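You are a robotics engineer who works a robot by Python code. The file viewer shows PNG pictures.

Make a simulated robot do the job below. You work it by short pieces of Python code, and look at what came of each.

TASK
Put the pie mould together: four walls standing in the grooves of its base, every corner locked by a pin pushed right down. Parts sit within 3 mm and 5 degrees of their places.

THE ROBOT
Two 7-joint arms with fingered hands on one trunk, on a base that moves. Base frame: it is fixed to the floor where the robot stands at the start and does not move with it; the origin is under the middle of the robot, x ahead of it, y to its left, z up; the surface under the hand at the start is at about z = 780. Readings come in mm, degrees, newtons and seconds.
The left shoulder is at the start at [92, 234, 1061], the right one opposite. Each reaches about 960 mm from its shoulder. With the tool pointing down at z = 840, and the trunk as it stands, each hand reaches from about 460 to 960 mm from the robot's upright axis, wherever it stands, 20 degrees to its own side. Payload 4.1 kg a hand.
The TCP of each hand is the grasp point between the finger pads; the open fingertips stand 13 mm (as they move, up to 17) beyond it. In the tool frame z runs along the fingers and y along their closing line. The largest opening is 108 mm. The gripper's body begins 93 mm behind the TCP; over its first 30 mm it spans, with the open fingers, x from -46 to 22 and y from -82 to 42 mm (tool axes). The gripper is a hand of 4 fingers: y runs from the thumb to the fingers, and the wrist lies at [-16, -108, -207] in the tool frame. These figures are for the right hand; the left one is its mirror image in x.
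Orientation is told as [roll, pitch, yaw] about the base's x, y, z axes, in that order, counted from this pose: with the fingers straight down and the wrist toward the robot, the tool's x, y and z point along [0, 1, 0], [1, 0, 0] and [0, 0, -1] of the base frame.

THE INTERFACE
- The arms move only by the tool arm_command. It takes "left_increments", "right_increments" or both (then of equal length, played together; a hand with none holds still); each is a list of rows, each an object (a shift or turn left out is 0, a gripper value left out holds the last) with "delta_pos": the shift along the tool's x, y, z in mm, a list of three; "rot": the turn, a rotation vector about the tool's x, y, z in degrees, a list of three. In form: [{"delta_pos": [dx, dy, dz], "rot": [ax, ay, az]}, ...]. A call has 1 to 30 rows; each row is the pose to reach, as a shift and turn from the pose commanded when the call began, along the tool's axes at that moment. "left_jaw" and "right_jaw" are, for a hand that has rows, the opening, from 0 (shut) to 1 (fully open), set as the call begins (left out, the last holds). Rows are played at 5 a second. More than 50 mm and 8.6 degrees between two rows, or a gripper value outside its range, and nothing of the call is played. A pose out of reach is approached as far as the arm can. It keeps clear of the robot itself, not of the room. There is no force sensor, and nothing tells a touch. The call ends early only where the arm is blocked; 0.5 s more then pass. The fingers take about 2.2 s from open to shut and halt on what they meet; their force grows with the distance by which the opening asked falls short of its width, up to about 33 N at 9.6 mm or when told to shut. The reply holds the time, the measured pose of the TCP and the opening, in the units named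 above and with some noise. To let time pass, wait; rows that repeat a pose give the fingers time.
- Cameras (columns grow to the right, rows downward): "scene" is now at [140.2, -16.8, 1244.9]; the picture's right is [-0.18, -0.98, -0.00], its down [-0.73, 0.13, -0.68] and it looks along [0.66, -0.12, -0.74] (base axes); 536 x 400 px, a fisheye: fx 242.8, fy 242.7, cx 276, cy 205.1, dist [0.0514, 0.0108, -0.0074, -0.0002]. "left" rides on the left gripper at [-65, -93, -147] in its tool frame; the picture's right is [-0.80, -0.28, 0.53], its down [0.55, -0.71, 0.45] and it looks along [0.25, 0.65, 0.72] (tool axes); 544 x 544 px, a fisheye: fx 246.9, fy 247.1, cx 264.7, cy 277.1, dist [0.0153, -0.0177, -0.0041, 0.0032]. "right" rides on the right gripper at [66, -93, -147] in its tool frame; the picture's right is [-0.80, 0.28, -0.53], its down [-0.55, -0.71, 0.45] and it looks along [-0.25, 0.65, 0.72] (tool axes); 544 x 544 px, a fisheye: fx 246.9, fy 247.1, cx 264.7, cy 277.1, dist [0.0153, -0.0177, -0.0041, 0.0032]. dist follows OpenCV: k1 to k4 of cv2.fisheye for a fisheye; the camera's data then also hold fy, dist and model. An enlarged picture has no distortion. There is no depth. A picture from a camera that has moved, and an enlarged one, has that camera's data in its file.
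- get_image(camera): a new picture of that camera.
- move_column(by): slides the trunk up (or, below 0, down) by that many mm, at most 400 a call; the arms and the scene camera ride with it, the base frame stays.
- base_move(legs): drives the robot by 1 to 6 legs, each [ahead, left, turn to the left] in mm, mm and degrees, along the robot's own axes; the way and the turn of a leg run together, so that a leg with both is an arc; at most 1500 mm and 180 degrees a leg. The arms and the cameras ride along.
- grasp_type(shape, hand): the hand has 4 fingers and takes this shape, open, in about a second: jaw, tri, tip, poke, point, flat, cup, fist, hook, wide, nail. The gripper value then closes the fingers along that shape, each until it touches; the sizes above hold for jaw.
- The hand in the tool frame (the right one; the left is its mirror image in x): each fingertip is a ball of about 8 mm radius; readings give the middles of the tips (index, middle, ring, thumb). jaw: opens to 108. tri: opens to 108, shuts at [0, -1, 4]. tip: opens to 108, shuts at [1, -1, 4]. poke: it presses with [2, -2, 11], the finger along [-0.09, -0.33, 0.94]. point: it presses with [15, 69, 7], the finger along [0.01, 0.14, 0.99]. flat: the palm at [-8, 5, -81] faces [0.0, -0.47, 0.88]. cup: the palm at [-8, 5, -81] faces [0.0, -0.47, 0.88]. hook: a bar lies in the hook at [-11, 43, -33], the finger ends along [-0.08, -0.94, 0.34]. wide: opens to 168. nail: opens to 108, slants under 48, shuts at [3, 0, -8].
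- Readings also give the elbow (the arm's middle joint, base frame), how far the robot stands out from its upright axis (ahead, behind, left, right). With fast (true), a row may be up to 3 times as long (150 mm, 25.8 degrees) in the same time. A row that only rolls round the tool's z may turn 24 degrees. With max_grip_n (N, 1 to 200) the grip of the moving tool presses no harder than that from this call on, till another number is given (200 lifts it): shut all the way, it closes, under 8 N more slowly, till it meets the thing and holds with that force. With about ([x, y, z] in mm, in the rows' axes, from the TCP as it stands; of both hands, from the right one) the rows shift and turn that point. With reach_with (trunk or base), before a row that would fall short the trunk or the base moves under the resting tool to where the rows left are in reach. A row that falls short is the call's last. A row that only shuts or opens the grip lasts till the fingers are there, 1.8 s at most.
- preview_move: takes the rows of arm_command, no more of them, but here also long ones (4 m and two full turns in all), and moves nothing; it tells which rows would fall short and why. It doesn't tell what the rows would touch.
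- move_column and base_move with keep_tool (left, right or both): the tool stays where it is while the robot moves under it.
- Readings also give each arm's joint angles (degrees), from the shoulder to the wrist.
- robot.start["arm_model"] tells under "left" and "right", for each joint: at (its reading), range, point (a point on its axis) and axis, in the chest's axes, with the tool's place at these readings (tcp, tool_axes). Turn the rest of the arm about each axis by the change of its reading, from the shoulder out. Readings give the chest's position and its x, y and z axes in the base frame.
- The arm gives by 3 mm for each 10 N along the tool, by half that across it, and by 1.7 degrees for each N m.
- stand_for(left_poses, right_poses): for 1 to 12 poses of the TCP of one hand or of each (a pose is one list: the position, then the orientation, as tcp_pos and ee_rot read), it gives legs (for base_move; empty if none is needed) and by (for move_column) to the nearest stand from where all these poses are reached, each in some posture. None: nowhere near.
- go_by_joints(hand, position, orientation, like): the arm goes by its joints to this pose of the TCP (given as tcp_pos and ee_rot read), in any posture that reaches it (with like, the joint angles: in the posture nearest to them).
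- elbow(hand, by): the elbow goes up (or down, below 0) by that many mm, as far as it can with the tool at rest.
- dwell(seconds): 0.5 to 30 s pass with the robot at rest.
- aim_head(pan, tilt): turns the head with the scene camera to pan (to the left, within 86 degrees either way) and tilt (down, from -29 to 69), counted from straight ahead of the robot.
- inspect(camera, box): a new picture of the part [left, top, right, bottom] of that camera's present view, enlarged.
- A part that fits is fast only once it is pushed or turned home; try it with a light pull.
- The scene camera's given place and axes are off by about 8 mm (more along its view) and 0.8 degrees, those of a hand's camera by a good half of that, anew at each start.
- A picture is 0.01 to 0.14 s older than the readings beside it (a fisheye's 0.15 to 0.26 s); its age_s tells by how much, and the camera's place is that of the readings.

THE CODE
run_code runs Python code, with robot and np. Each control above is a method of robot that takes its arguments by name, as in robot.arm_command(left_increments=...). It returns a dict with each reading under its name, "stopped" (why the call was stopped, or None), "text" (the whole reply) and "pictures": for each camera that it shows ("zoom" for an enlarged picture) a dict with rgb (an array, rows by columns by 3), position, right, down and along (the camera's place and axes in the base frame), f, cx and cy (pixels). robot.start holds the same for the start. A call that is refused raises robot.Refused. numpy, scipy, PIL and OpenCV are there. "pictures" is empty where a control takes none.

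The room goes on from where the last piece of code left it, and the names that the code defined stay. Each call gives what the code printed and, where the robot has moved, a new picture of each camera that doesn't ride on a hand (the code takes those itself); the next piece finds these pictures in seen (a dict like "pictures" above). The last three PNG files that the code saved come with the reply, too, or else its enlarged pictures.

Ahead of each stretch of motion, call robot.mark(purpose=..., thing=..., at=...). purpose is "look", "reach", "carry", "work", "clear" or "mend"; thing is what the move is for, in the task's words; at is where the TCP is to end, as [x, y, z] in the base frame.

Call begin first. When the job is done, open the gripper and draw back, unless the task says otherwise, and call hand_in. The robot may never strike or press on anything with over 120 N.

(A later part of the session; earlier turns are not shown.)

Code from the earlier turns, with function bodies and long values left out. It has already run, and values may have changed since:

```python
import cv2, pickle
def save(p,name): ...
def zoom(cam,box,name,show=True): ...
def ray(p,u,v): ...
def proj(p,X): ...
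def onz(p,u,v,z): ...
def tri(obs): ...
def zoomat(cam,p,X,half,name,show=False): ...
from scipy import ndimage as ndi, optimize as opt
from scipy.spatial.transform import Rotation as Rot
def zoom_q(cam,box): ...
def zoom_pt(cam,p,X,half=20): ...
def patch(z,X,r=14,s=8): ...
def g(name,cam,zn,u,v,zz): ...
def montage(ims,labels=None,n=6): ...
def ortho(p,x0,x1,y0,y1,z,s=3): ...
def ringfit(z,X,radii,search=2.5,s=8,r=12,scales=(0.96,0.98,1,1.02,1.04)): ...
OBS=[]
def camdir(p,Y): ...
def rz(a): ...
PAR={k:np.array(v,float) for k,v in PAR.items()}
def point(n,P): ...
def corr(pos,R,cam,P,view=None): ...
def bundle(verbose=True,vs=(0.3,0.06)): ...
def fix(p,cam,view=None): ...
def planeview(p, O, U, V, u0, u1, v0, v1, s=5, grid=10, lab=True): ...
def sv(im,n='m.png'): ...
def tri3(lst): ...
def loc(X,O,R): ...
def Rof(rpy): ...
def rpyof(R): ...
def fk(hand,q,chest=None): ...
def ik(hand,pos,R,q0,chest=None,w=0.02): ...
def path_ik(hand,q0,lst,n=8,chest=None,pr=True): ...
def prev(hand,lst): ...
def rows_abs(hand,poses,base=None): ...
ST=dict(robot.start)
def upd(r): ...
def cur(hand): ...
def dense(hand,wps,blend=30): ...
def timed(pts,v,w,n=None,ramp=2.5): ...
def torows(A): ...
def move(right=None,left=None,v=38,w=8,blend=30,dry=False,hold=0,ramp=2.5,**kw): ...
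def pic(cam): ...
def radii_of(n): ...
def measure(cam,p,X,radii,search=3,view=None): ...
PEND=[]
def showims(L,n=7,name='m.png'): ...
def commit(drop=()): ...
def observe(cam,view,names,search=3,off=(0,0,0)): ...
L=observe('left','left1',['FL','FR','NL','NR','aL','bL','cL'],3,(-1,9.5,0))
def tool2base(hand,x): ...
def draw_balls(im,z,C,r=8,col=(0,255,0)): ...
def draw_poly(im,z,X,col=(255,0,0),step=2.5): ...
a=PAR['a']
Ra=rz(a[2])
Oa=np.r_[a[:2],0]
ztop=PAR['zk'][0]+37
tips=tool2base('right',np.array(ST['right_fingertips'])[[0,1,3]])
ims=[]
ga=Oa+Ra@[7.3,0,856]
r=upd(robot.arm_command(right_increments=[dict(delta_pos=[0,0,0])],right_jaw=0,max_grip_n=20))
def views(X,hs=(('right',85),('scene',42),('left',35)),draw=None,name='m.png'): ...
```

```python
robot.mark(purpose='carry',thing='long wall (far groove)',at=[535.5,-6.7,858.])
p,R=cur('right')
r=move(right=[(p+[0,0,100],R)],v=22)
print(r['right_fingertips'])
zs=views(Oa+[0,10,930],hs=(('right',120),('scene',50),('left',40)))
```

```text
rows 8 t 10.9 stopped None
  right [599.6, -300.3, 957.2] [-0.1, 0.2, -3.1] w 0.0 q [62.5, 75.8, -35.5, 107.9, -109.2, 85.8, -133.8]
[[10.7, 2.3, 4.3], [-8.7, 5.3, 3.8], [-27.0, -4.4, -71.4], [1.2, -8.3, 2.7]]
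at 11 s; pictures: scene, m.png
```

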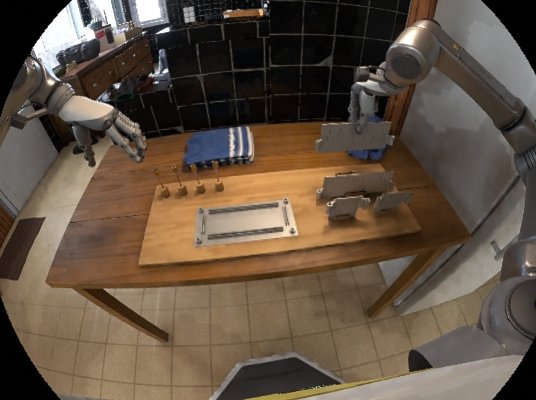

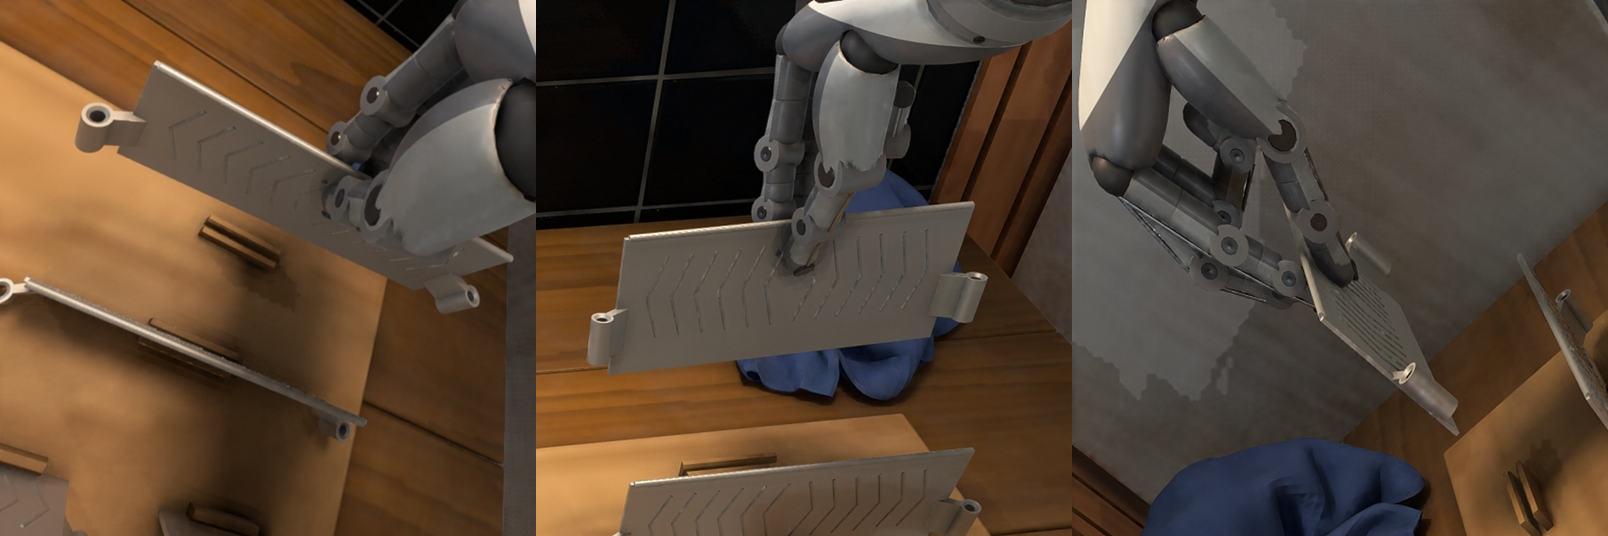

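```python
pk={'TL':dict(right=(157,62),scene=(90,238),left=(249,317)),'TR':dict(right=(512,258),scene=(437,203)),'BL':dict(right=(119,152),scene=(72,373),left=(385,433)),'KL':dict(right=(96,115),scene=(67,318),left=(333,375)),'KR':dict(right=(473,296),scene=(442,276))}
T={}
for k,d in pk.items():
    T[k],e=tri([(zs[c],*uv) for c,uv in d.items()]); print(k,T[k],e)
Yw=T['TR']-T['TL']; print('len',np.linalg.norm(Yw)); Yw/=np.linalg.norm(Yw)
Zw=T['TL']-T['BL']; print('H',np.linalg.norm(Zw)); Zw-=Yw*(Zw@Yw); Zw/=np.linalg.norm(Zw); Xw=np.cross(Yw,Zw)
Rw=np.c_[Xw,Yw,Zw]; Ow=(T['TL']+T['TR'])/2-Zw*74
print(np.round(Rw,3).tolist(),Ow,[loc(T[k],Ow,Rw) for k in T])
ims=[];labs=[]
for cam in ('right','scene','left'):
    q=fix(pic(cam),cam)
    for s in (-1,1):
        z=fix(zoom_pt(cam,q,Ow+Rw@[2,s*92,38],55 if cam=='right' else 22),cam); ims.append(z['rgb'][:536,:536])
sv(montage(ims,n=3))
```

```text
TL [ 600.  -204.7  968.6] [1.0, 1.2, 0.4]
TR [ 604.4 -394.3  964. ] [0.8, 0.8]
BL [ 592.  -203.5  894.7] [0.7, 0.9, 0.4]
KL [ 588.3 -193.6  932.5] [1.6, 1.8, 1.4]
KR [ 592.5 -405.2  927.8] [1.0, 1.0]
len 189.62599862757756
H 74.40124905950627
[[-0.994, 0.023, 0.108], [-0.026, -0.999, -0.022], [0.107, -0.024, 0.994]] [ 594.3 -297.9  892.8] [array([ -0. , -94.8,  74. ]), array([-0. , 94.8, 74. ]), array([ -0. , -94.4,  -0.4]), array([   7.5, -105.4,   36.6]), array([  8.3, 106.4,  36.9])]
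at 11 s; pictures: m.png
```

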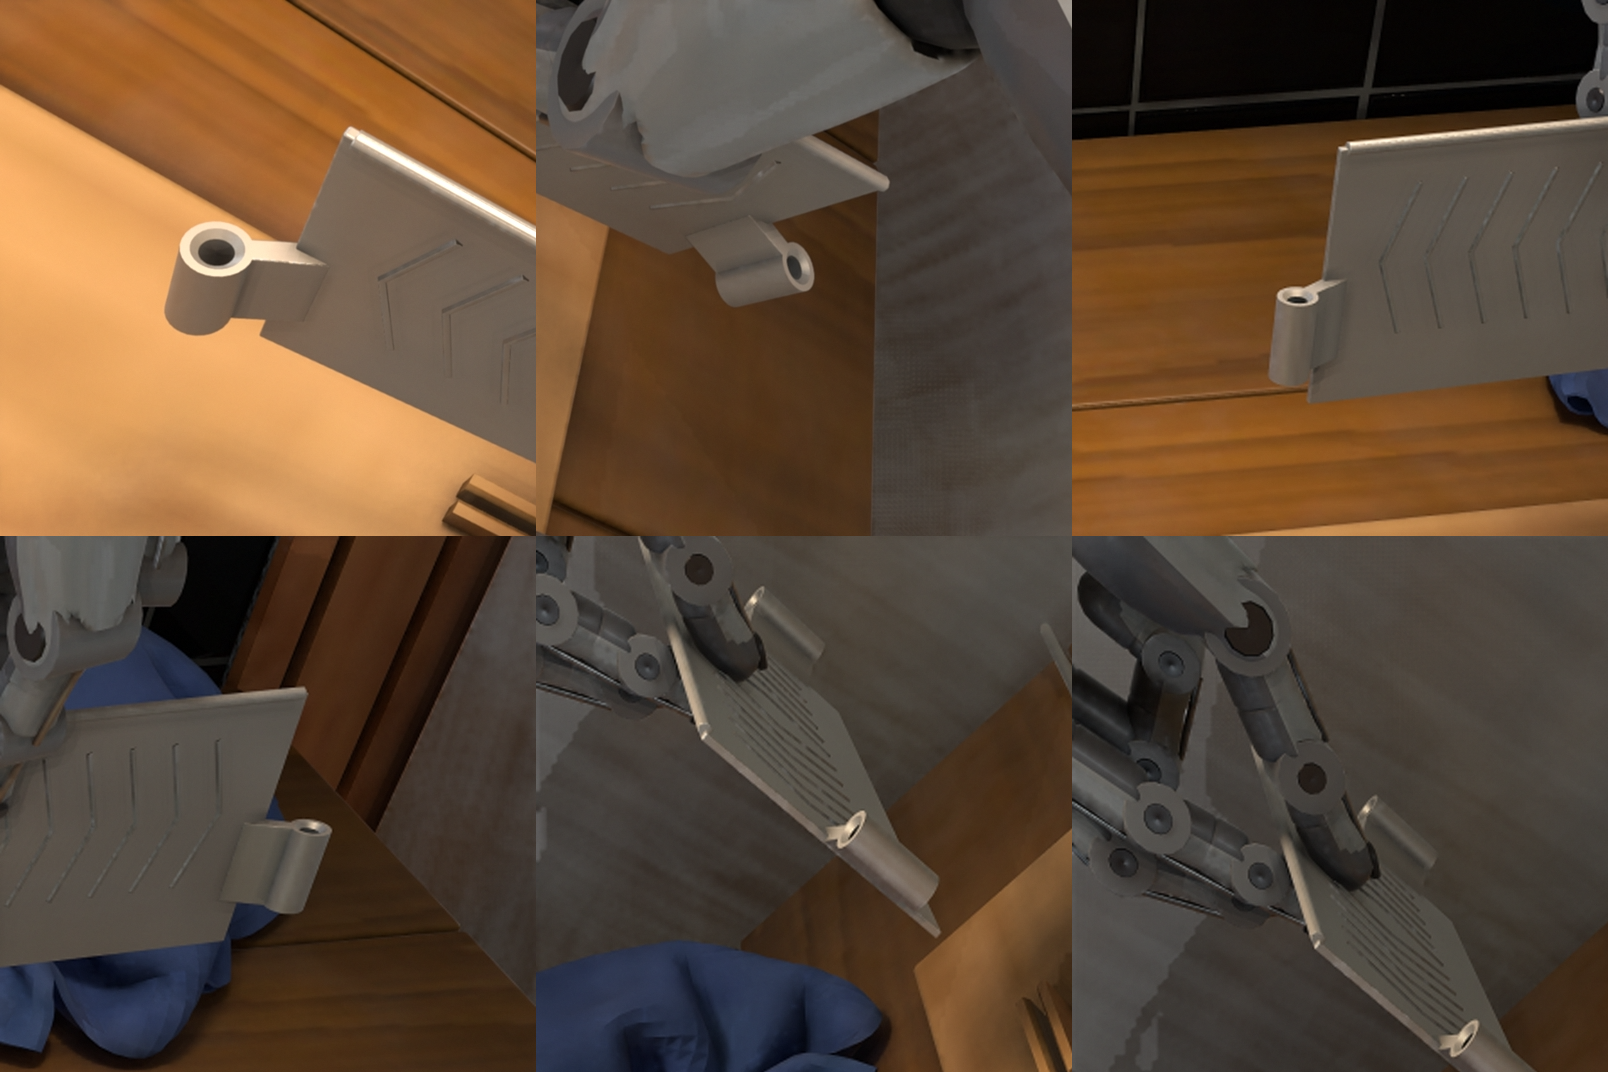

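```python
def seg(a,b,step=3):
    a=np.array(a,float);b=np.array(b,float); n=max(2,int(np.linalg.norm(b-a)/step)); t=(np.arange(n)+.5)/n
    return a+np.outer(t,b-a),np.tile((b-a)/np.linalg.norm(b-a),(n,1))
def circ(c,r,n=24,a0=0,a1=2*np.pi):
    a=a0+(np.arange(n)+.5)/n*(a1-a0)
    return np.array(c)+r*np.c_[np.cos(a),np.sin(a),0*a],np.c_[-np.sin(a),np.cos(a),0*a]
def cyl_edges(c,r,z0,z1,cam,step=3,bottom=True):
    d=cam[:2]-np.array(c); a=np.arctan2(d[1],d[0]); D=np.linalg.norm(d); E=[]
    if D>r*1.5:
        h=np.arccos(r/D)
        for s in (1,-1):
            p=np.array(c)+r*np.array([np.cos(a+s*h),np.sin(a+s*h)]); E.append(seg([*p,z0],[*p,z1],step))
        if bottom: E.append(circ([*c,z0],r,8,a-h,a+h))
    return E
WD={'long':dict(hl=95,ky=105,H=74,k0=13,k1=37),'short':dict(hl=35,ky=45,H=74,k0=45,k1=69)}
def wall_edges(D,cam,zmin=0):
    hl,H=D['hl'],D['H']; E=[]; t=1
    sx=1 if cam[0]>0 else -1
    for s in (1,-1):
        x=-sx*t if cam[1]*s>hl else sx*t
        for za,zb in ((max(zmin,1),D['k0']-1),(D['k1']+1,H-2)):
            if zb-za>2: E.append(seg([x,s*hl,za],[x,s*hl,zb],2))
        c=(8,s*D['ky'])
        E+= [circ([*c,D['k1']],5.5),circ([*c,D['k1']],4)]+cyl_edges(c,5.5,D['k0'],D['k1'],cam)
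    if zmin==0: E.append(seg([sx*t,-hl,0],[sx*t,hl,0],3))
    # bead: upper silhouette
    c=np.array([D.get('bx',1),H+D.get('bz',-0.8)]); d=np.array([cam[0],cam[2]])-c; d/=np.linalg.norm(d); n=np.array([-d[1],d[0]]); n*=np.sign(n[1])
    p=c+1.6*n
    if sx<0 or n[0]<0:
        if np.array([-1,H])@n>p@n: p=np.array([-1,H])
    E.append(seg([p[0],-hl+2,p[1]],[p[0],hl-2,p[1]],4))
    return np.vstack([e[0] for e in E]),np.vstack([e[1] for e in E])
def find_edges(z,X,Tn,rng):
    if 'f32' not in z: z['f32']=ndi.gaussian_filter(z['rgb'].astype(np.float32),(0.8,0.8,0))
    uv=proj(z,X); t=proj(z,X+0.1*Tn)-uv; t/=np.linalg.norm(t,axis=1)[:,None]+1e-12; n=np.c_[-t[:,1],t[:,0]]
    d=X-z['position']; d/=np.linalg.norm(d,axis=1)[:,None]; N=np.cross(d,Tn); N/=np.linalg.norm(N,axis=1)[:,None]+1e-12
    k=((proj(z,X+0.1*N)-uv)*n).sum(1)*10; N*=np.sign(k)[:,None]; k=np.abs(k)
    ss=np.arange(-rng-.3,rng+.31,0.05)
    prof=0
    for o in (-1.5,0,1.5):
        px=uv[:,None,:]+ss[None,:,None]*k[:,None,None]*n[:,None,:]+o*t[:,None,:]
        prof=prof+cv2.remap(z['f32'],px[...,0].astype(np.float32),px[...,1].astype(np.float32),cv2.INTER_LINEAR,borderMode=cv2.BORDER_REPLICATE)/3
    prof=ndi.gaussian_filter1d(prof,2.5,axis=1)
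    g=np.linalg.norm(np.gradient(prof,axis=1),axis=2)/0.05/k[:,None]
    pk=(g>=np.roll(g,1,1))&(g>=np.roll(g,-1,1))&(np.abs(ss)<=rng)
    sc=np.where(pk,np.sqrt(g)*np.exp(-0.5*(ss/(rng*0.8))**2),0); i=sc.argmax(1); ar=np.arange(len(X))
    H,W=z['rgb'].shape[:2]
    ok=(sc[ar,i]>0)&(g[ar,i]>1.5)&(uv[:,0]>6)&(uv[:,0]<W-6)&(uv[:,1]>6)&(uv[:,1]<H-6)&(d@z['along']>0.05)
    return ss[i],N,ok
def fit_pose(model,zl,O,R,rngs=(3,2,1.2,0.8,0.6,0.5),prior=(20,20),show=None,free=None):
    O=np.array(O,float);R=np.array(R,float); O0,R0_=O.copy(),R.copy()
    for rng in rngs:
        for it in range(2):
            A=[];b=[]
            for z in zl:
                M,Tm=model(R.T@(z['position']-O)); X=O+M@R.T
                s,N,ok=find_edges(z,X,Tm@R.T,rng)
                A.append(np.c_[N,np.cross(X-O,N)*np.pi/180][ok]); b.append(s[ok])
            A=np.vstack(A);b=np.concatenate(b); x=np.zeros(6)
            Pm=np.diag(1/np.array([prior[0]]*3+[prior[1]]*3,float)**2); xp=np.r_[O0-O,np.degrees(Rot.from_matrix(R0_@R.T).as_rotvec())]
            for _ in range(10):
                w=1/(1+((A@x-b)/(rng*0.3))**2)**2/0.3**2
                Hs=A.T@(A*w[:,None])+Pm; x=np.linalg.solve(Hs,A.T@(w*b)+Pm@xp)
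            O=O+x[:3]; R=Rot.from_rotvec(np.radians(x[3:])).as_matrix()@R
    res=A@x-b
    info=dict(n=len(b),inl=int((abs(res)<0.25).sum()),med=round(float(np.median(abs(res))),2),sd=np.sqrt(np.diag(np.linalg.inv(Hs))).round(2).tolist())
    if show:
        ims=[]
        for z in zl:
            im=z['rgb'].copy(); M,Tm=model(R.T@(z['position']-O))
            for u,v in proj(z,O+M@R.T):
                if abs(u)<5000 and abs(v)<5000: cv2.circle(im,(int(round(u)),int(round(v))),1,(255,0,0),-1)
            ims.append(im[:536,:536])
        sv(montage(ims,n=min(3,len(ims)) if len(ims)!=4 else 2),show)
    return O,R,info
def localize(cam,view,names,search=3,vs=(0.6,0.12),drop=True):
    # per-view pose of a camera on the fixed rings
    p=pic(cam); obs=[];ims=[]
    PAR.pop('v_'+view,None)
    for n in names:
        X=point(n,PAR); Y,o,im,_=measure(cam,p,X,radii_of(n),search); o.update(name=n,view=view); obs.append((X,o)); ims.append((im,f'{n} {cam}'))
    def res(x,pr=True):
        P={'cam_'+cam:PAR['cam_'+cam],'v_x':x}; r=[]
        for X,o in obs:
            pos,R=corr(o['pos'],o['R'],cam,P,'x'); v=R@(X-pos); n=np.linalg.norm(v); r.append((v-o['d']*n)/0.15)
        return np.r_[np.concatenate(r),x/np.array([vs[0]]*3+[vs[1]]*3)] if pr else np.linalg.norm(r,axis=1)*0.15
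    s=opt.least_squares(res,np.zeros(6),loss='soft_l1',f_scale=2); PAR['v_'+view]=s.x
    e=res(s.x,False); print(view,np.round(s.x,2).tolist(),'res',dict(zip(names,e.round(2).tolist())))
    OBS.extend(o for (X,o),ee in zip(obs,e) if ee<0.35)
    return ims
L=localize('right','right2',['bL','bR','cL','cR','dL','dR','FR'])+localize('left','left2',['FL','FR','NL','NR','bL','cL'])+localize('scene','scene2',['FL','NL','FR','NR','bL','bR'])
def wall_zooms(O,R,D,cams):
    zl=[]
    for cam,view in cams:
        q=fix(pic(cam),cam,view)
        for s in ((-1,1) if D['hl']>50 else (0,)):
            X=O+R@[2,s*(D['hl']-12),38]; h=int(max(20,247*(48 if s else 62)/np.linalg.norm(X-q['position'])))
            zl.append(fix(zoom_pt(cam,q,X,h),cam,view))
    return zl
zl=wall_zooms(Ow,Rw,WD['long'],[('right','right2'),('scene','scene2'),('left','left2')])
Ow,Rw,info=fit_pose(lambda c:wall_edges(WD['long'],c),zl,Ow,Rw,show='m.png'); print(Ow,np.round(Rw,3).tolist(),info)
```

```text
right2 [1.56, 1.16, 1.11, 0.01, 0.06, -0.11] res {'bL': 0.05, 'bR': 0.12, 'cL': 0.07, 'cR': 0.12, 'dL': 0.1, 'dR': 0.08, 'FR': 0.08}
left2 [0.49, -0.11, -0.19, 0.04, 0.02, -0.06] res {'FL': 0.05, 'FR': 0.07, 'NL': 0.07, 'NR': 0.09, 'bL': 0.06, 'cL': 0.11}
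scene2 [0.04, 0.04, -0.06, -0.0, -0.0, -0.01] res {'FL': 0.03, 'NL': 0.02, 'FR': 0.03, 'NR': 0.04, 'bL': 0.04, 'bR': 0.02}
[ 594.  -299.2  892.5] [[-0.993, 0.021, 0.117], [-0.023, -1.0, -0.016], [0.117, -0.018, 0.993]] {'n': 944, 'inl': 749, 'med': 0.1, 'sd': [0.03, 0.04, 0.03, 0.02, 0.04, 0.02]}
at 11 s; pictures: m.png
```

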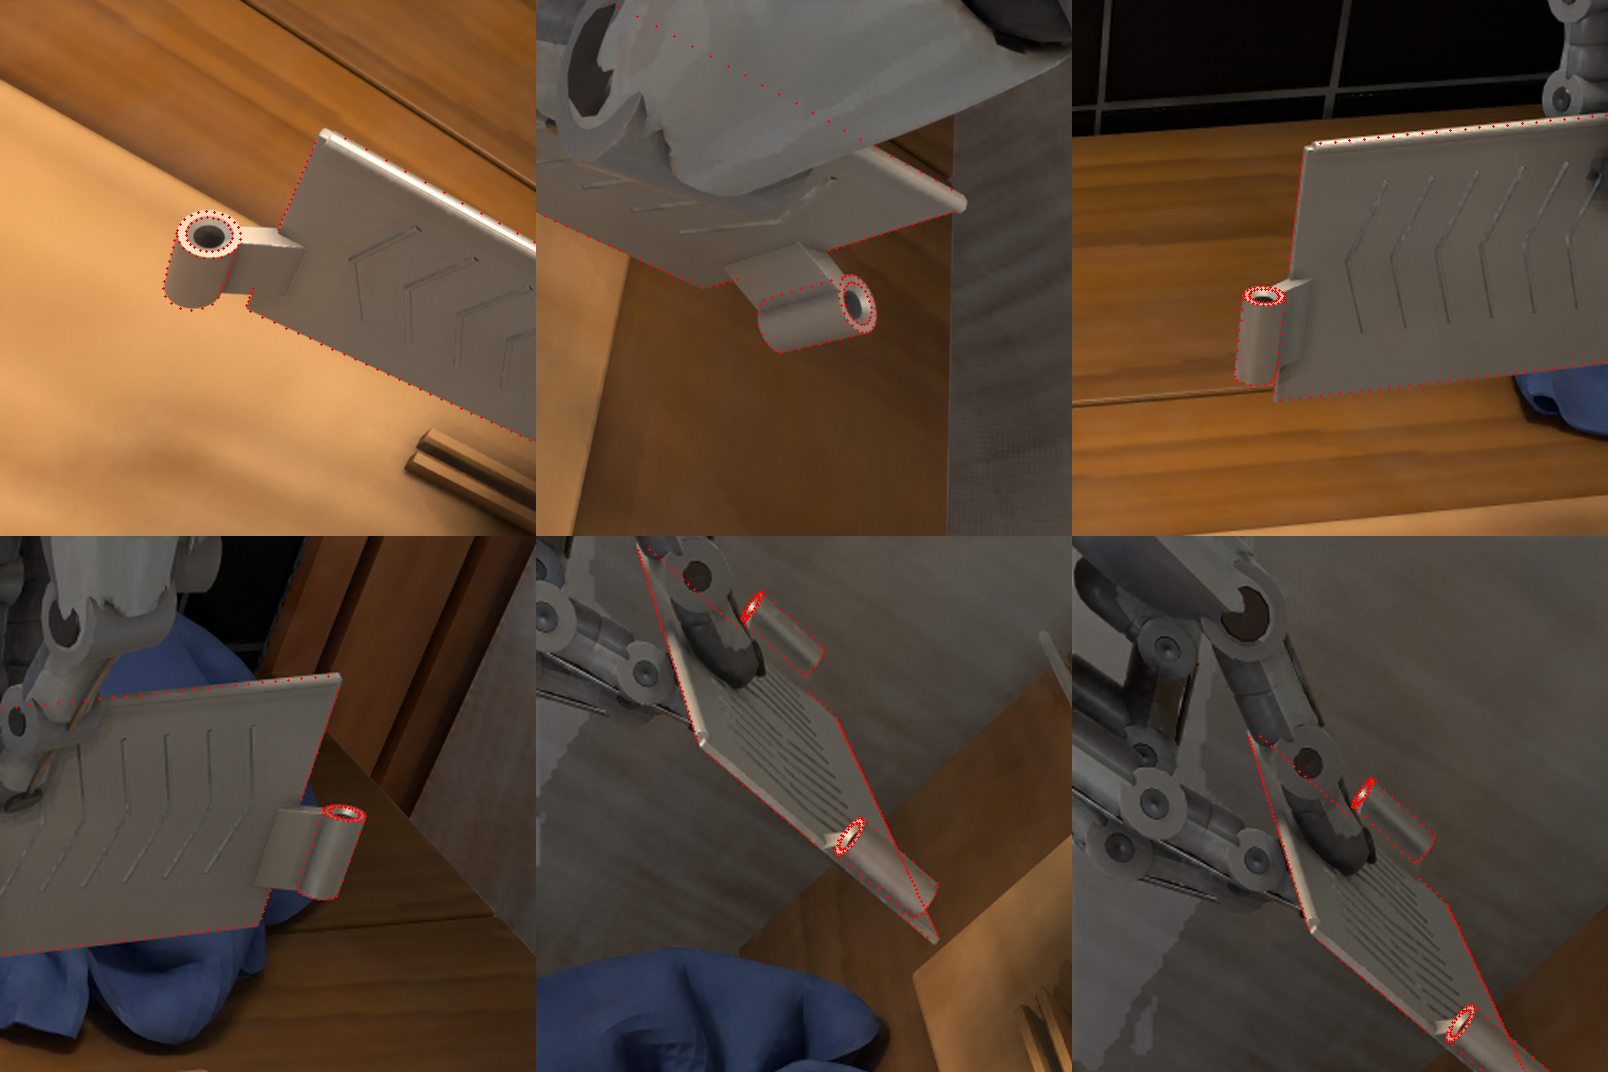

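```python
WD['long']['H']=75; WD['short']['H']=75
Ow,Rw,info=fit_pose(lambda c:wall_edges(WD['long'],c),zl,Ow,Rw,rngs=(1,0.6,0.5)); print(Ow,info)
def true_hand(hand,view):
    p=pic(hand); a=fix(p,hand); b=fix(p,hand,view)
    Ra=np.array([a['right'],a['down'],a['along']]).T; Rb=np.array([b['right'],b['down'],b['along']]).T
    D=Rb@Ra.T; P,R=cur(hand)
    return b['position']+D@(P-a['position']),D@R
def inhand(hand,view,O,R):
    P,Rh=true_hand(hand,view); return Rh.T@(O-P),Rh.T@R
def hand_for(G,O,R):
    Rh=R@G[1].T; return O-Rh@G[0],Rh
def slot(name):
    B=PAR['base']; RB=rz(B[2]); off,ang={'far':([37,0],0),'near':([-37,0],180),'left':([0,97],90),'right':([0,-97],-90)}[name]
    return np.array([B[0],B[1],B[3]-12.5])+RB@[*off,0],RB@rz(ang)
G=inhand('right','right2',Ow,Rw); print(G[0],np.round(G[1],3).tolist())
Os,Rs=slot('far'); Pt,Rt=hand_for(G,Os+[0,0,24],Rs); print(Pt,rpyof(Rt))
p0,R_=cur('right'); e0=rpyof(R_)
def blendR(Ra,Rb,total,f):
    # turn about z by f*total, tilt blended
    Rm=rz(total)@Ra; dv=Rot.from_matrix(Rm.T@Rb).as_rotvec()
    return rz(total*f)@Ra@Rot.from_rotvec(dv*f).as_matrix()
wp=[([580,-210,962],blendR(R_,Rt,-184,0.31)),([555,-110,962],blendR(R_,Rt,-184,0.62)),([Pt[0],Pt[1]-8,950],blendR(R_,Rt,-184,0.93)),(Pt,Rt)]
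def clearance(hand,wp,G,D,obst,blend=30):
    A=dense(hand,wp,blend); p0,R_=cur(hand); best={}
    M=np.vstack([seg([0,-D['hl'],0],[0,D['hl'],0])[0],[[8,s*(D['ky']+5),D['k0']] for s in(1,-1)]])
    for a in A:
        P=p0+R_@a[:3]; R=R_@Rot.from_rotvec(np.radians(a[3:])).as_matrix(); X=P+(G[0]+M@G[1].T)@R.T
        for k,o in obst.items():
            d=np.linalg.norm(X[:,None,:]-np.atleast_2d(o)[None],axis=2).min(); best[k]=round(min(best.get(k,1e9),d),1)
    return best
def topline(n):
    w=PAR[n]; hl=95 if n in 'ab' else 50
    return seg(np.r_[w[:2],867]+rz(w[2])@[6,hl,0],np.r_[w[:2],867]+rz(w[2])@[6,-hl,0])[0]
print(clearance('right',wp,G,WD['long'],{**{n:topline(n) for n in 'bcd'},**{f'p{i}':seg(point(f'p{i}',PAR),point(f'p{i}',PAR)-[0,0,90])[0] for i in range(4)}}))
move(right=wp,w=8.3,dry=True)
```

```text
[ 594.  -299.2  892.6] {'n': 922, 'inl': 707, 'med': 0.1, 'sd': [0.03, 0.04, 0.03, 0.02, 0.04, 0.02]}
[ 3.4 -5.9 64.3] [[-0.074, -0.997, -0.013], [-0.992, 0.072, 0.109], [-0.108, 0.021, -0.994]]
[537.   -4.3 881.3] [ -0.8  -6.2 173.1]
{'b': np.float64(27.8), 'c': np.float64(34.4), 'd': np.float64(60.0), 'p0': np.float64(122.3), 'p1': np.float64(92.5), 'p2': np.float64(73.2), 'p3': np.float64(82.5)}
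25 rows: every row is in reach
right fingertips at the last pose, as now bent (base frame): [[533.0, -14.0, 877.0], [534.0, 6.0, 878.0], [554.0, 21.0, 951.0], [546.0, -5.0, 877.0]]
at 11 s; pictures: scene
```

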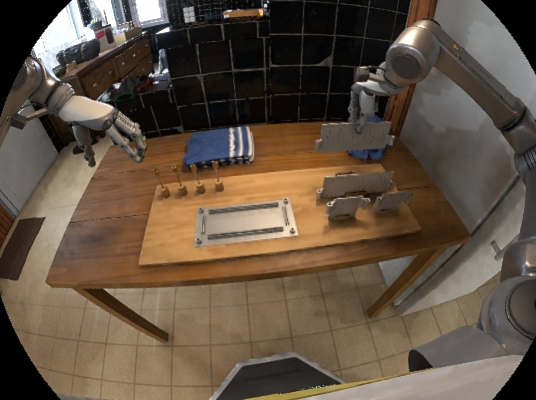

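```python
r=move(right=wp,w=8.0)
print(r['right_fingertips'],r['right_elbow'])
pr=pic('right'); pl=pic('left'); sv(np.hstack([pl['rgb'],pr['rgb']]))
```

```text
rows 26 t 17.4 stopped None
  right [539.0, -2.4, 881.5] [-0.9, -6.1, 173.4] w 0.0 q [107.5, 29.2, -117.7, 68.6, -19.4, 91.9, 43.2]
[[8.1, 4.0, 5.0], [-10.2, 3.7, 2.2], [-27.0, -4.4, -71.4], [1.2, -8.3, 2.7]] [458.7, -250.5, 1182.7]
at 17 s; pictures: scene, m.png
```

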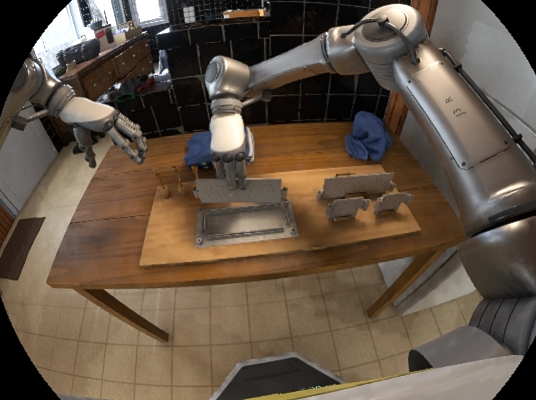

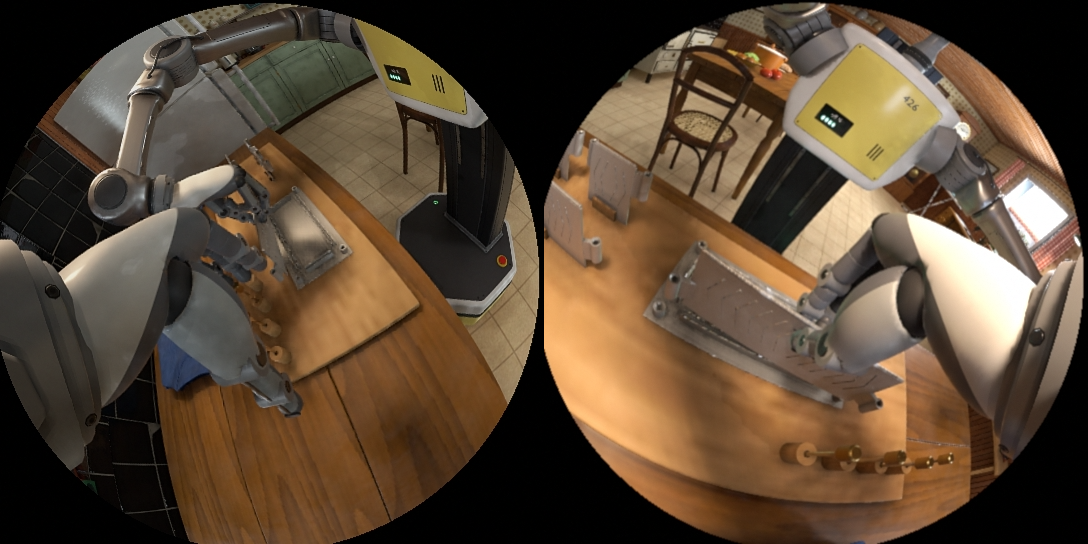

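```python
L=localize('right','right3',['FR','NR','bL','cL','p3','p2'],5,vs=(2,0.2))+localize('left','left3',['FL','NL','NR','bL','cL'])+localize('scene','scene3',['FL','NL','FR','NR','bL','bR'])
showims(L,name='m1.png')
def wall_now(hand,view,G):
    P,Rh=true_hand(hand,view); return P+Rh@G[0],Rh@G[1]
Ow,Rw=wall_now('right','right3',G)
zl=wall_zooms(Ow,Rw,WD['long'],[('right','right3'),('scene','scene3'),('left','left3')])
def rel(O,R,name):
    Os,Rs=slot(name); return np.round(Rs.T@(O-Os),2).tolist(),np.round(np.degrees(Rot.from_matrix(Rs.T@R).as_rotvec()),2).tolist()
print('pred',rel(Ow,Rw,'far'))
Ow,Rw,info=fit_pose(lambda c:wall_edges(WD['long'],c),zl,Ow,Rw,rngs=(8,6,4,3,2,1.2,0.8,0.6,0.5),show='m.png'); print(rel(Ow,Rw,'far'),info)
```

```text
right3 [0.07, 3.58, -3.74, 0.12, 0.01, 0.06] res {'FR': 0.05, 'NR': 0.1, 'bL': 0.1, 'cL': 0.08, 'p3': 0.07, 'p2': 0.02}
left3 [0.3, -0.7, -0.19, -0.09, 0.09, -0.12] res {'FL': 0.19, 'NL': 0.01, 'NR': 0.27, 'bL': 2.93, 'cL': 0.25}
scene3 [0.04, 0.06, -0.08, -0.0, -0.01, -0.0] res {'FL': 0.04, 'NL': 0.02, 'FR': 0.04, 'NR': 0.05, 'bL': 0.06, 'bR': 0.03}
pred ([6.74, 2.67, 24.98], [0.07, -0.03, 0.36])
([1.97, 1.84, 21.71], [-0.75, 6.25, 2.13]) {'n': 347, 'inl': 213, 'med': 0.2, 'sd': [0.05, 0.07, 0.08, 0.05, 0.08, 0.03]}
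at 17 s; pictures: m1.png, m.png
```

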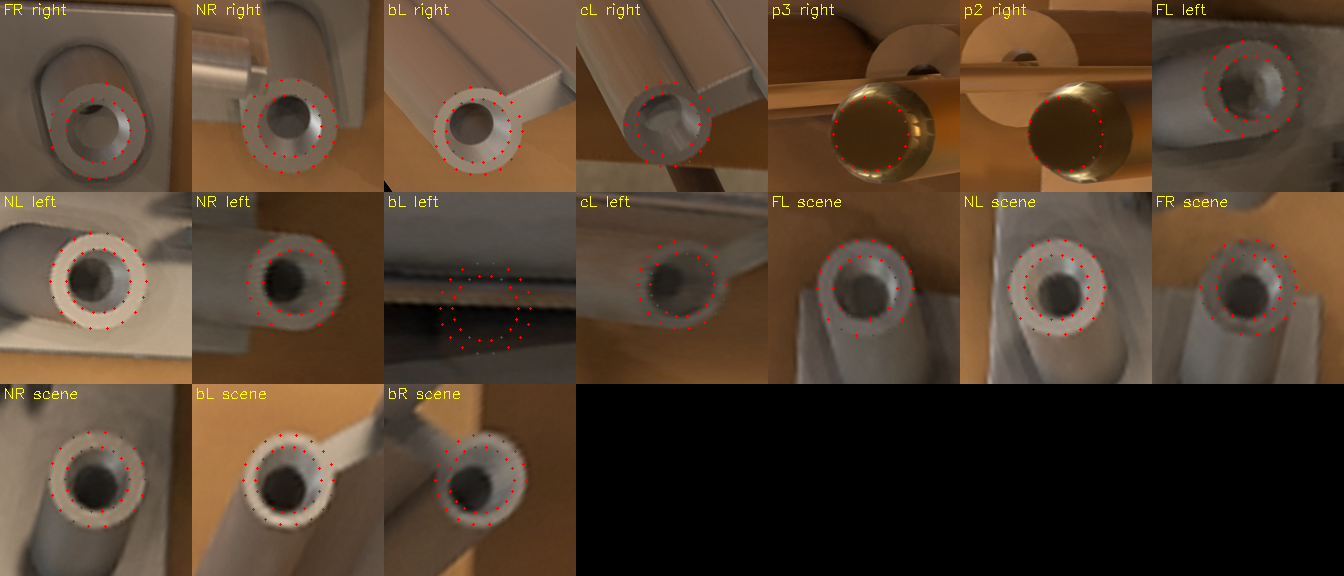

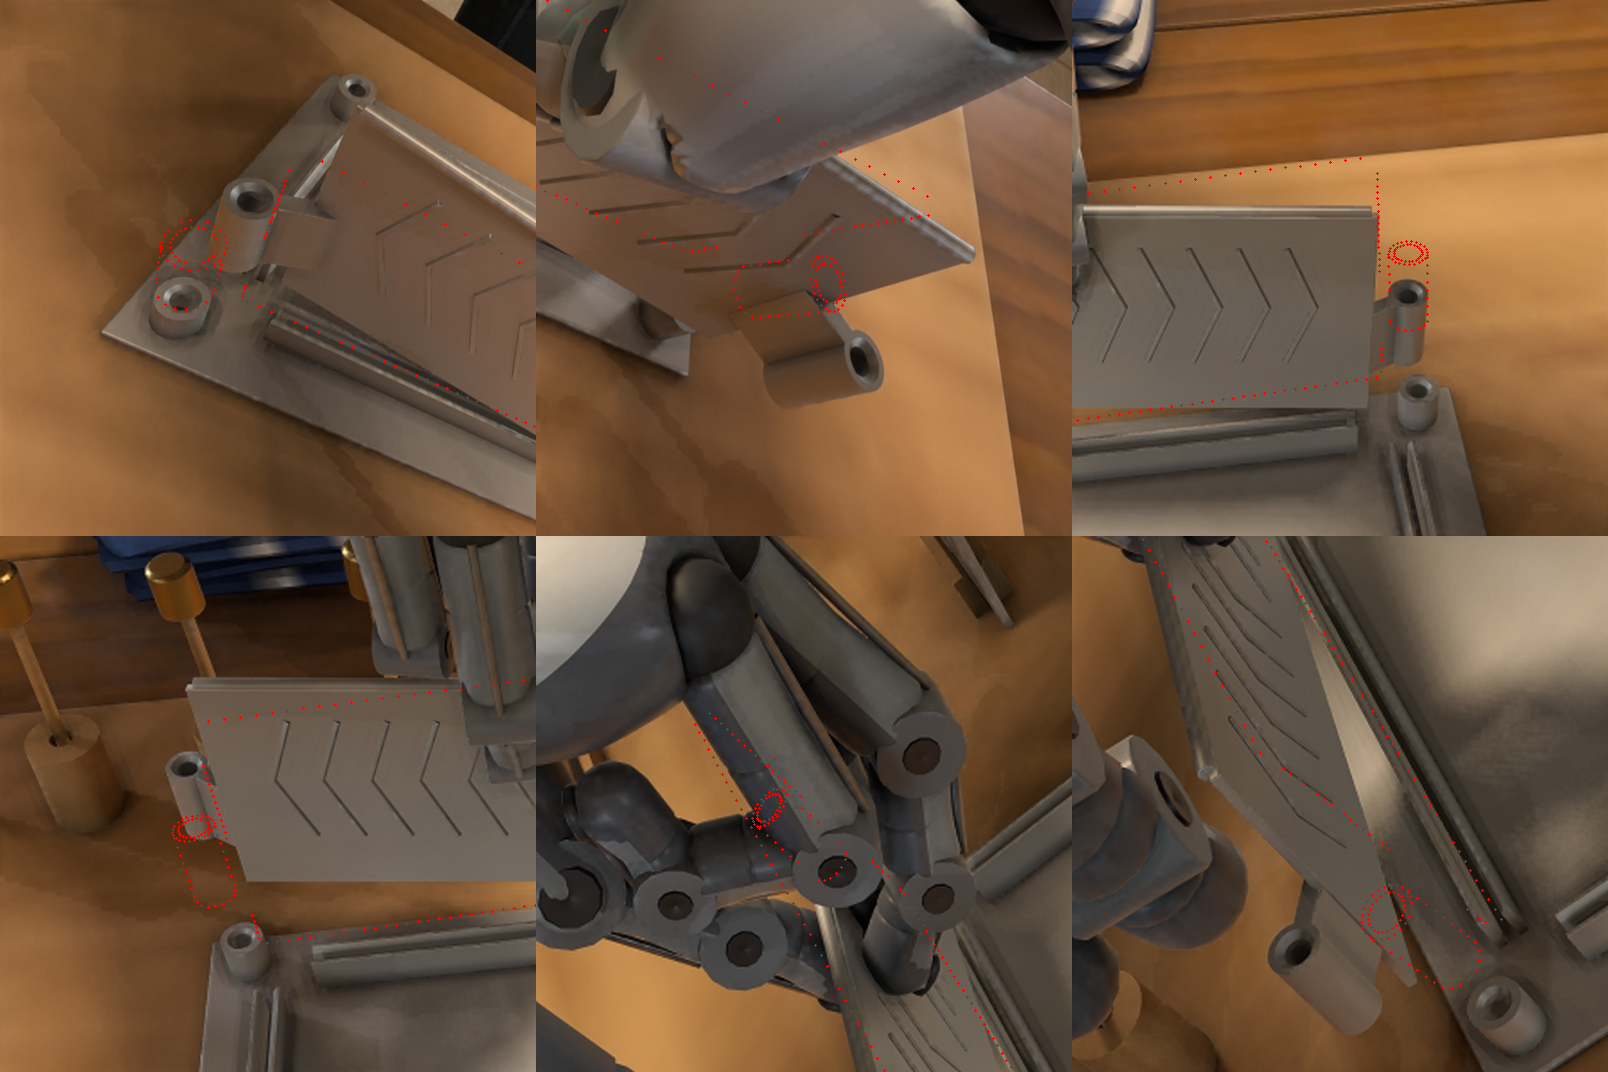

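```python
e=bundle(True,vs=(0.8,0.12))
print({k:np.round(v,2).tolist() for k,v in PAR.items() if k.startswith('v_r')})
def pnp(pairs,O,R):
    rays=[(ray(z,u,v),np.array(M,float)) for z,u,v,M in pairs]
    def res(x):
        R2=Rot.from_rotvec(x[3:]).as_matrix()@R; return np.concatenate([np.cross(O+x[:3]+R2@M-o,d) for (o,d),M in rays])
    s=opt.least_squares(res,np.zeros(6),loss='soft_l1'); print('pnp rms',np.sqrt((s.fun**2).mean()).round(2))
    return O+s.x[:3],Rot.from_rotvec(s.x[3:]).as_matrix()@R
Ow,Rw=pnp([(zl[0],253,198,[8,-105,37]),(zl[0],360,107,[0,-95,75]),(zl[0],258,279,[0,-95,0]),(zl[1],327,358,[8,105,37]),(zl[1],438,257,[0,95,75]),(zl[2],336,293,[8,-105,37]),(zl[2],305,212,[0,-95,75]),(zl[2],294,408,[0,-95,0]),(zl[3],187,232,[8,105,37]),(zl[3],189,150,[0,95,75]),(zl[3],247,344,[0,95,0]),(zl[5],225,411,[8,105,37]),(zl[5],135,237,[0,95,75])],Ow,Rw)
zl=wall_zooms(Ow,Rw,WD['long'],[('right','right3'),('scene','scene3'),('left','left3')]); del zl[4]
Ow,Rw,info=fit_pose(lambda c:wall_edges(WD['long'],c),zl,Ow,Rw,show='m.png'); print(rel(Ow,Rw,'far'),info)
G=inhand('right','right3',Ow,Rw); print(G[0],np.round(G[1],3).tolist())
```

```text
base [497.24, -4.55, -2.99, 806.06] +- [0.53, 0.52, 0.13, 2.2]
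LW [210.19, 90.05] +- [0.48, 0.21]
a [591.95, -300.16, -2.98] +- [0.75, 0.73, 0.14]
b [521.97, -296.48, -2.98] +- [0.74, 0.73, 0.13]
c [452.55, -232.69, -2.99] +- [0.69, 0.66, 0.15]
d [446.35, -352.65, -2.98] +- [0.88, 0.85, 0.16]
zk [829.61, 861.44] +- [2.19, 2.17]
p0 [625.71, 197.74] +- [0.73, 0.78]
p1 [627.92, 149.91] +- [0.67, 0.69]
p2 [621.29, 101.66] +- [0.59, 0.61]
p3 [619.66, 46.47] +- [0.54, 0.53]
zp [884.97] +- [2.17]
cam_scene [-4.36, 0.83, 3.16, -0.59, 0.24, 0.7, -0.0] +- [1.17, 1.74, 1.97, 0.1, 0.11, 0.11, 0.1]
cam_left [-4.11, 0.46, -0.16, -0.36, 0.3, 0.11, 0.01] +- [1.42, 1.3, 1.78, 0.11, 0.1, 0.11, 0.1]
cam_right [-0.08, -1.14, 4.68, 0.32, 0.23, 0.49, -0.02] +- [1.3, 1.17, 1.59, 0.12, 0.1, 0.11, 0.09]
rms 0.058 worst [('p3', 'left0', np.float64(0.19)), ('NR', 'right0', np.float64(0.16)), ('p2', 'scene0', np.float64(0.15)), ('p2', 'left0', np.float64(0.14)), ('FR', 'right0', np.float64(0.12))]
{'v_right0': [-0.35, 0.14, -0.41, -0.01, 0.01, 0.03], 'v_right1': [-0.72, -0.74, 0.32, 0.02, -0.02, 0.07], 'v_right2': [1.04, 0.68, 1.17, 0.01, 0.06, -0.07], 'v_right3': [0.12, -0.21, -0.78, 0.03, -0.01, 0.02]}
pnp rms 0.97
([7.09, 6.85, 23.68], [1.95, -0.7, -6.56]) {'n': 601, 'inl': 461, 'med': 0.11, 'sd': [0.04, 0.04, 0.04, 0.03, 0.05, 0.02]}
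[-2.  -8.9 64.4] [[0.05, -0.999, 0.019], [-0.992, -0.047, 0.118], [-0.117, -0.025, -0.993]]
at 17 s; pictures: m.png
```

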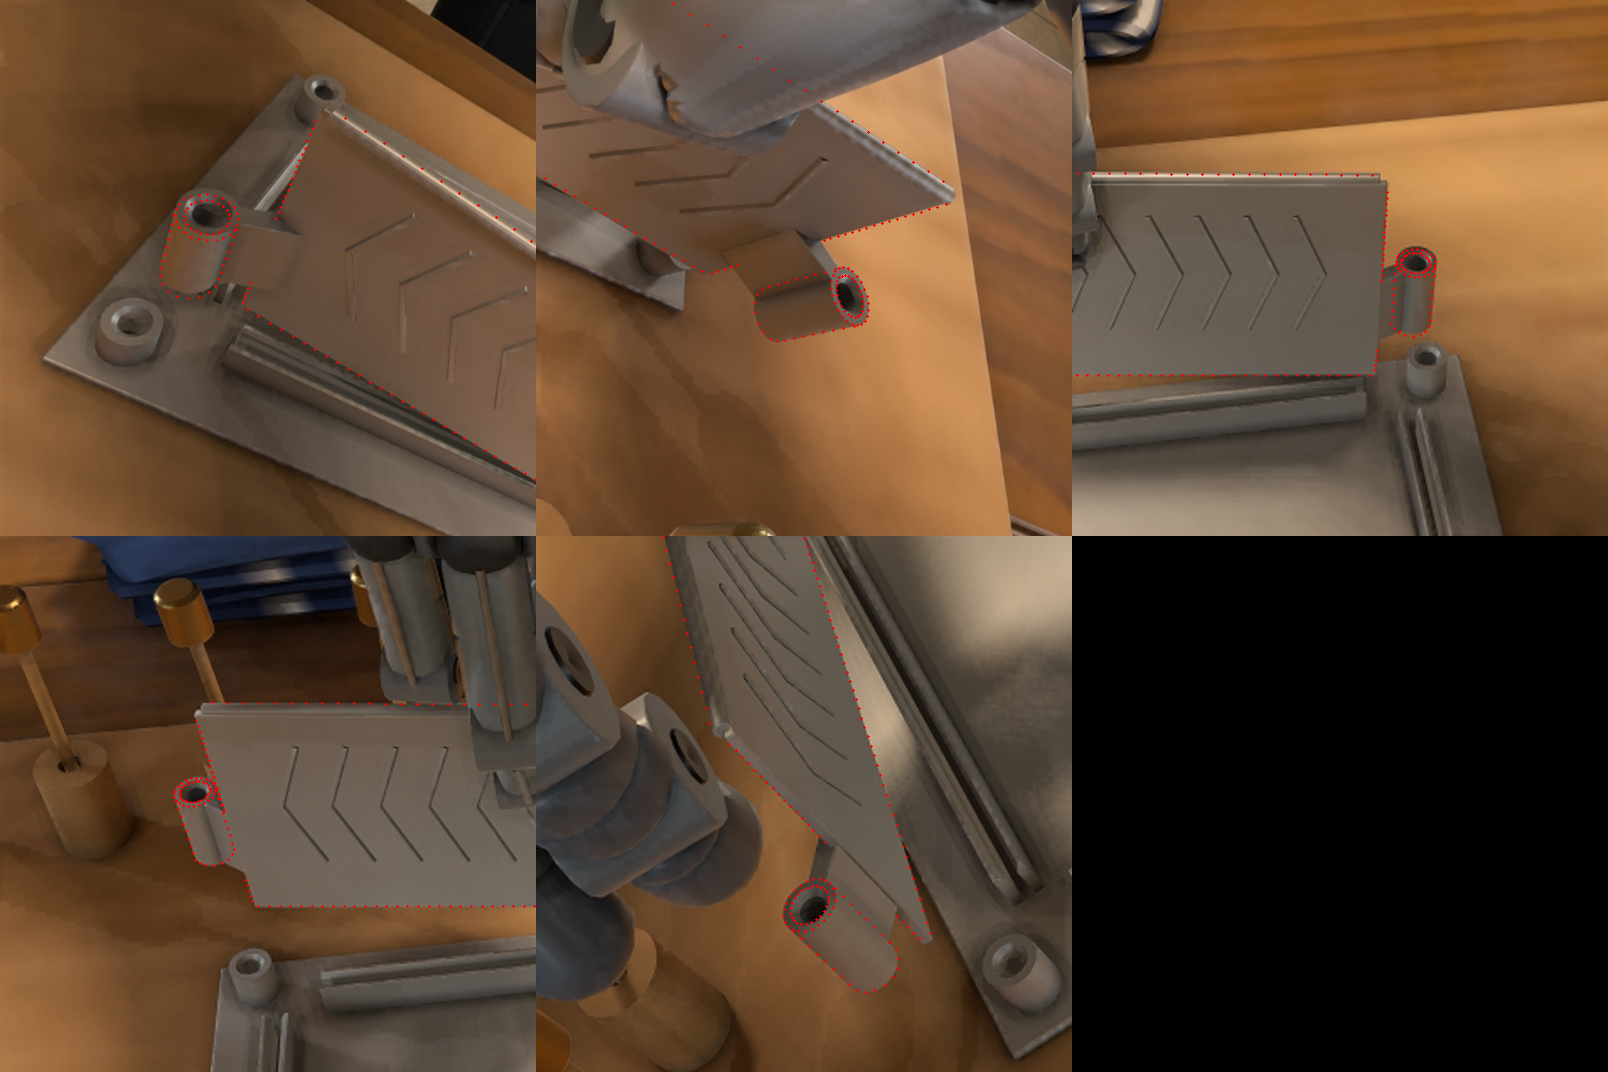

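```python
def servo_target(hand,O,R,Ot,Rt):
    # the hand pose (in reading terms) that takes the held thing from (O,R) to (Ot,Rt)
    P,Rh=cur(hand); D=Rt@R.T
    return Ot+D@(P-O),D@Rh
Os,Rs=slot('far')
Pt,Rt=servo_target('right',Ow,Rw,Os+[0,0,16],Rs); print(Pt,rpyof(Rt))
r=move(right=[(Pt,Rt)],v=8,w=3); print(r['right_fingertips'])
```

```text
[532.6  -7.  873.9] [  1.1  -6.8 179.7]
rows 5 t 18.9 stopped None
  right [532.0, -8.6, 875.0] [1.3, -6.9, 179.4] w 0.0 q [107.6, 27.0, -118.3, 67.4, -21.9, 95.7, 40.1]
[[9.1, 3.4, 6.1], [-10.2, 3.7, 2.2], [-27.0, -4.4, -71.4], [1.2, -8.3, 2.7]]
at 19 s; pictures: scene
```

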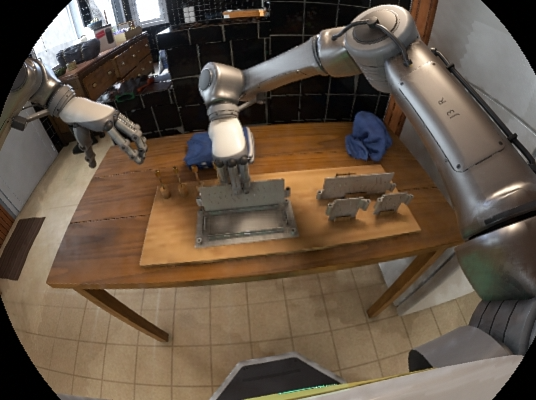

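```python
VN=[3]
def check(hand,G,kind,name,marks,rngs=(3,2,1.2,0.8,0.6,0.5),init=None,zmin=0,skip=(),show='m.png'):
    global zl
    VN[0]+=1; cams=[]
    for cam,names in marks.items():
        localize(cam,f'{cam}{VN[0]}',names,3,vs=(1.0,0.15)); cams.append((cam,f'{cam}{VN[0]}'))
    O,R=init if init is not None else wall_now(hand,f'{hand}{VN[0]}',G)
    print('pred',rel(O,R,name))
    zl=[z for i,z in enumerate(wall_zooms(O,R,WD[kind],cams)) if i not in skip]
    O,R,info=fit_pose(lambda c:wall_edges(WD[kind],c,zmin),zl,O,R,rngs=rngs,show=show); print('fit',rel(O,R,name),info)
    G2=inhand(hand,f'{hand}{VN[0]}',O,R) if hand in marks else None
    return O,R,G2
MK={'right':['FR','bL','cL','p3','p2'],'scene':['NL','NR','bL','bR','p0'],'left':['NL','NR','cL']}
Ow,Rw,G=check('right',G,'long','far',MK,skip=(4,))
```

```text
right4 [-0.32, -1.62, 0.22, 0.03, -0.01, 0.09] res {'FR': 0.02, 'bL': 0.05, 'cL': 0.05, 'p3': 0.07, 'p2': 0.05}
scene4 [-0.19, 0.0, 0.17, -0.0, 0.01, 0.01] res {'NL': 0.07, 'NR': 0.02, 'bL': 0.0, 'bR': 0.03, 'p0': 0.07}
left4 [0.18, -0.21, 0.24, -0.04, 0.06, -0.03] res {'NL': 0.02, 'NR': 0.03, 'cL': 0.03}
pred ([-2.14, -2.99, 16.98], [-0.28, 0.13, -0.35])
fit ([-1.84, -2.09, 17.56], [-0.45, 0.32, -0.67]) {'n': 586, 'inl': 446, 'med': 0.1, 'sd': [0.05, 0.03, 0.05, 0.03, 0.07, 0.02]}
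at 19 s; pictures: m.png
```

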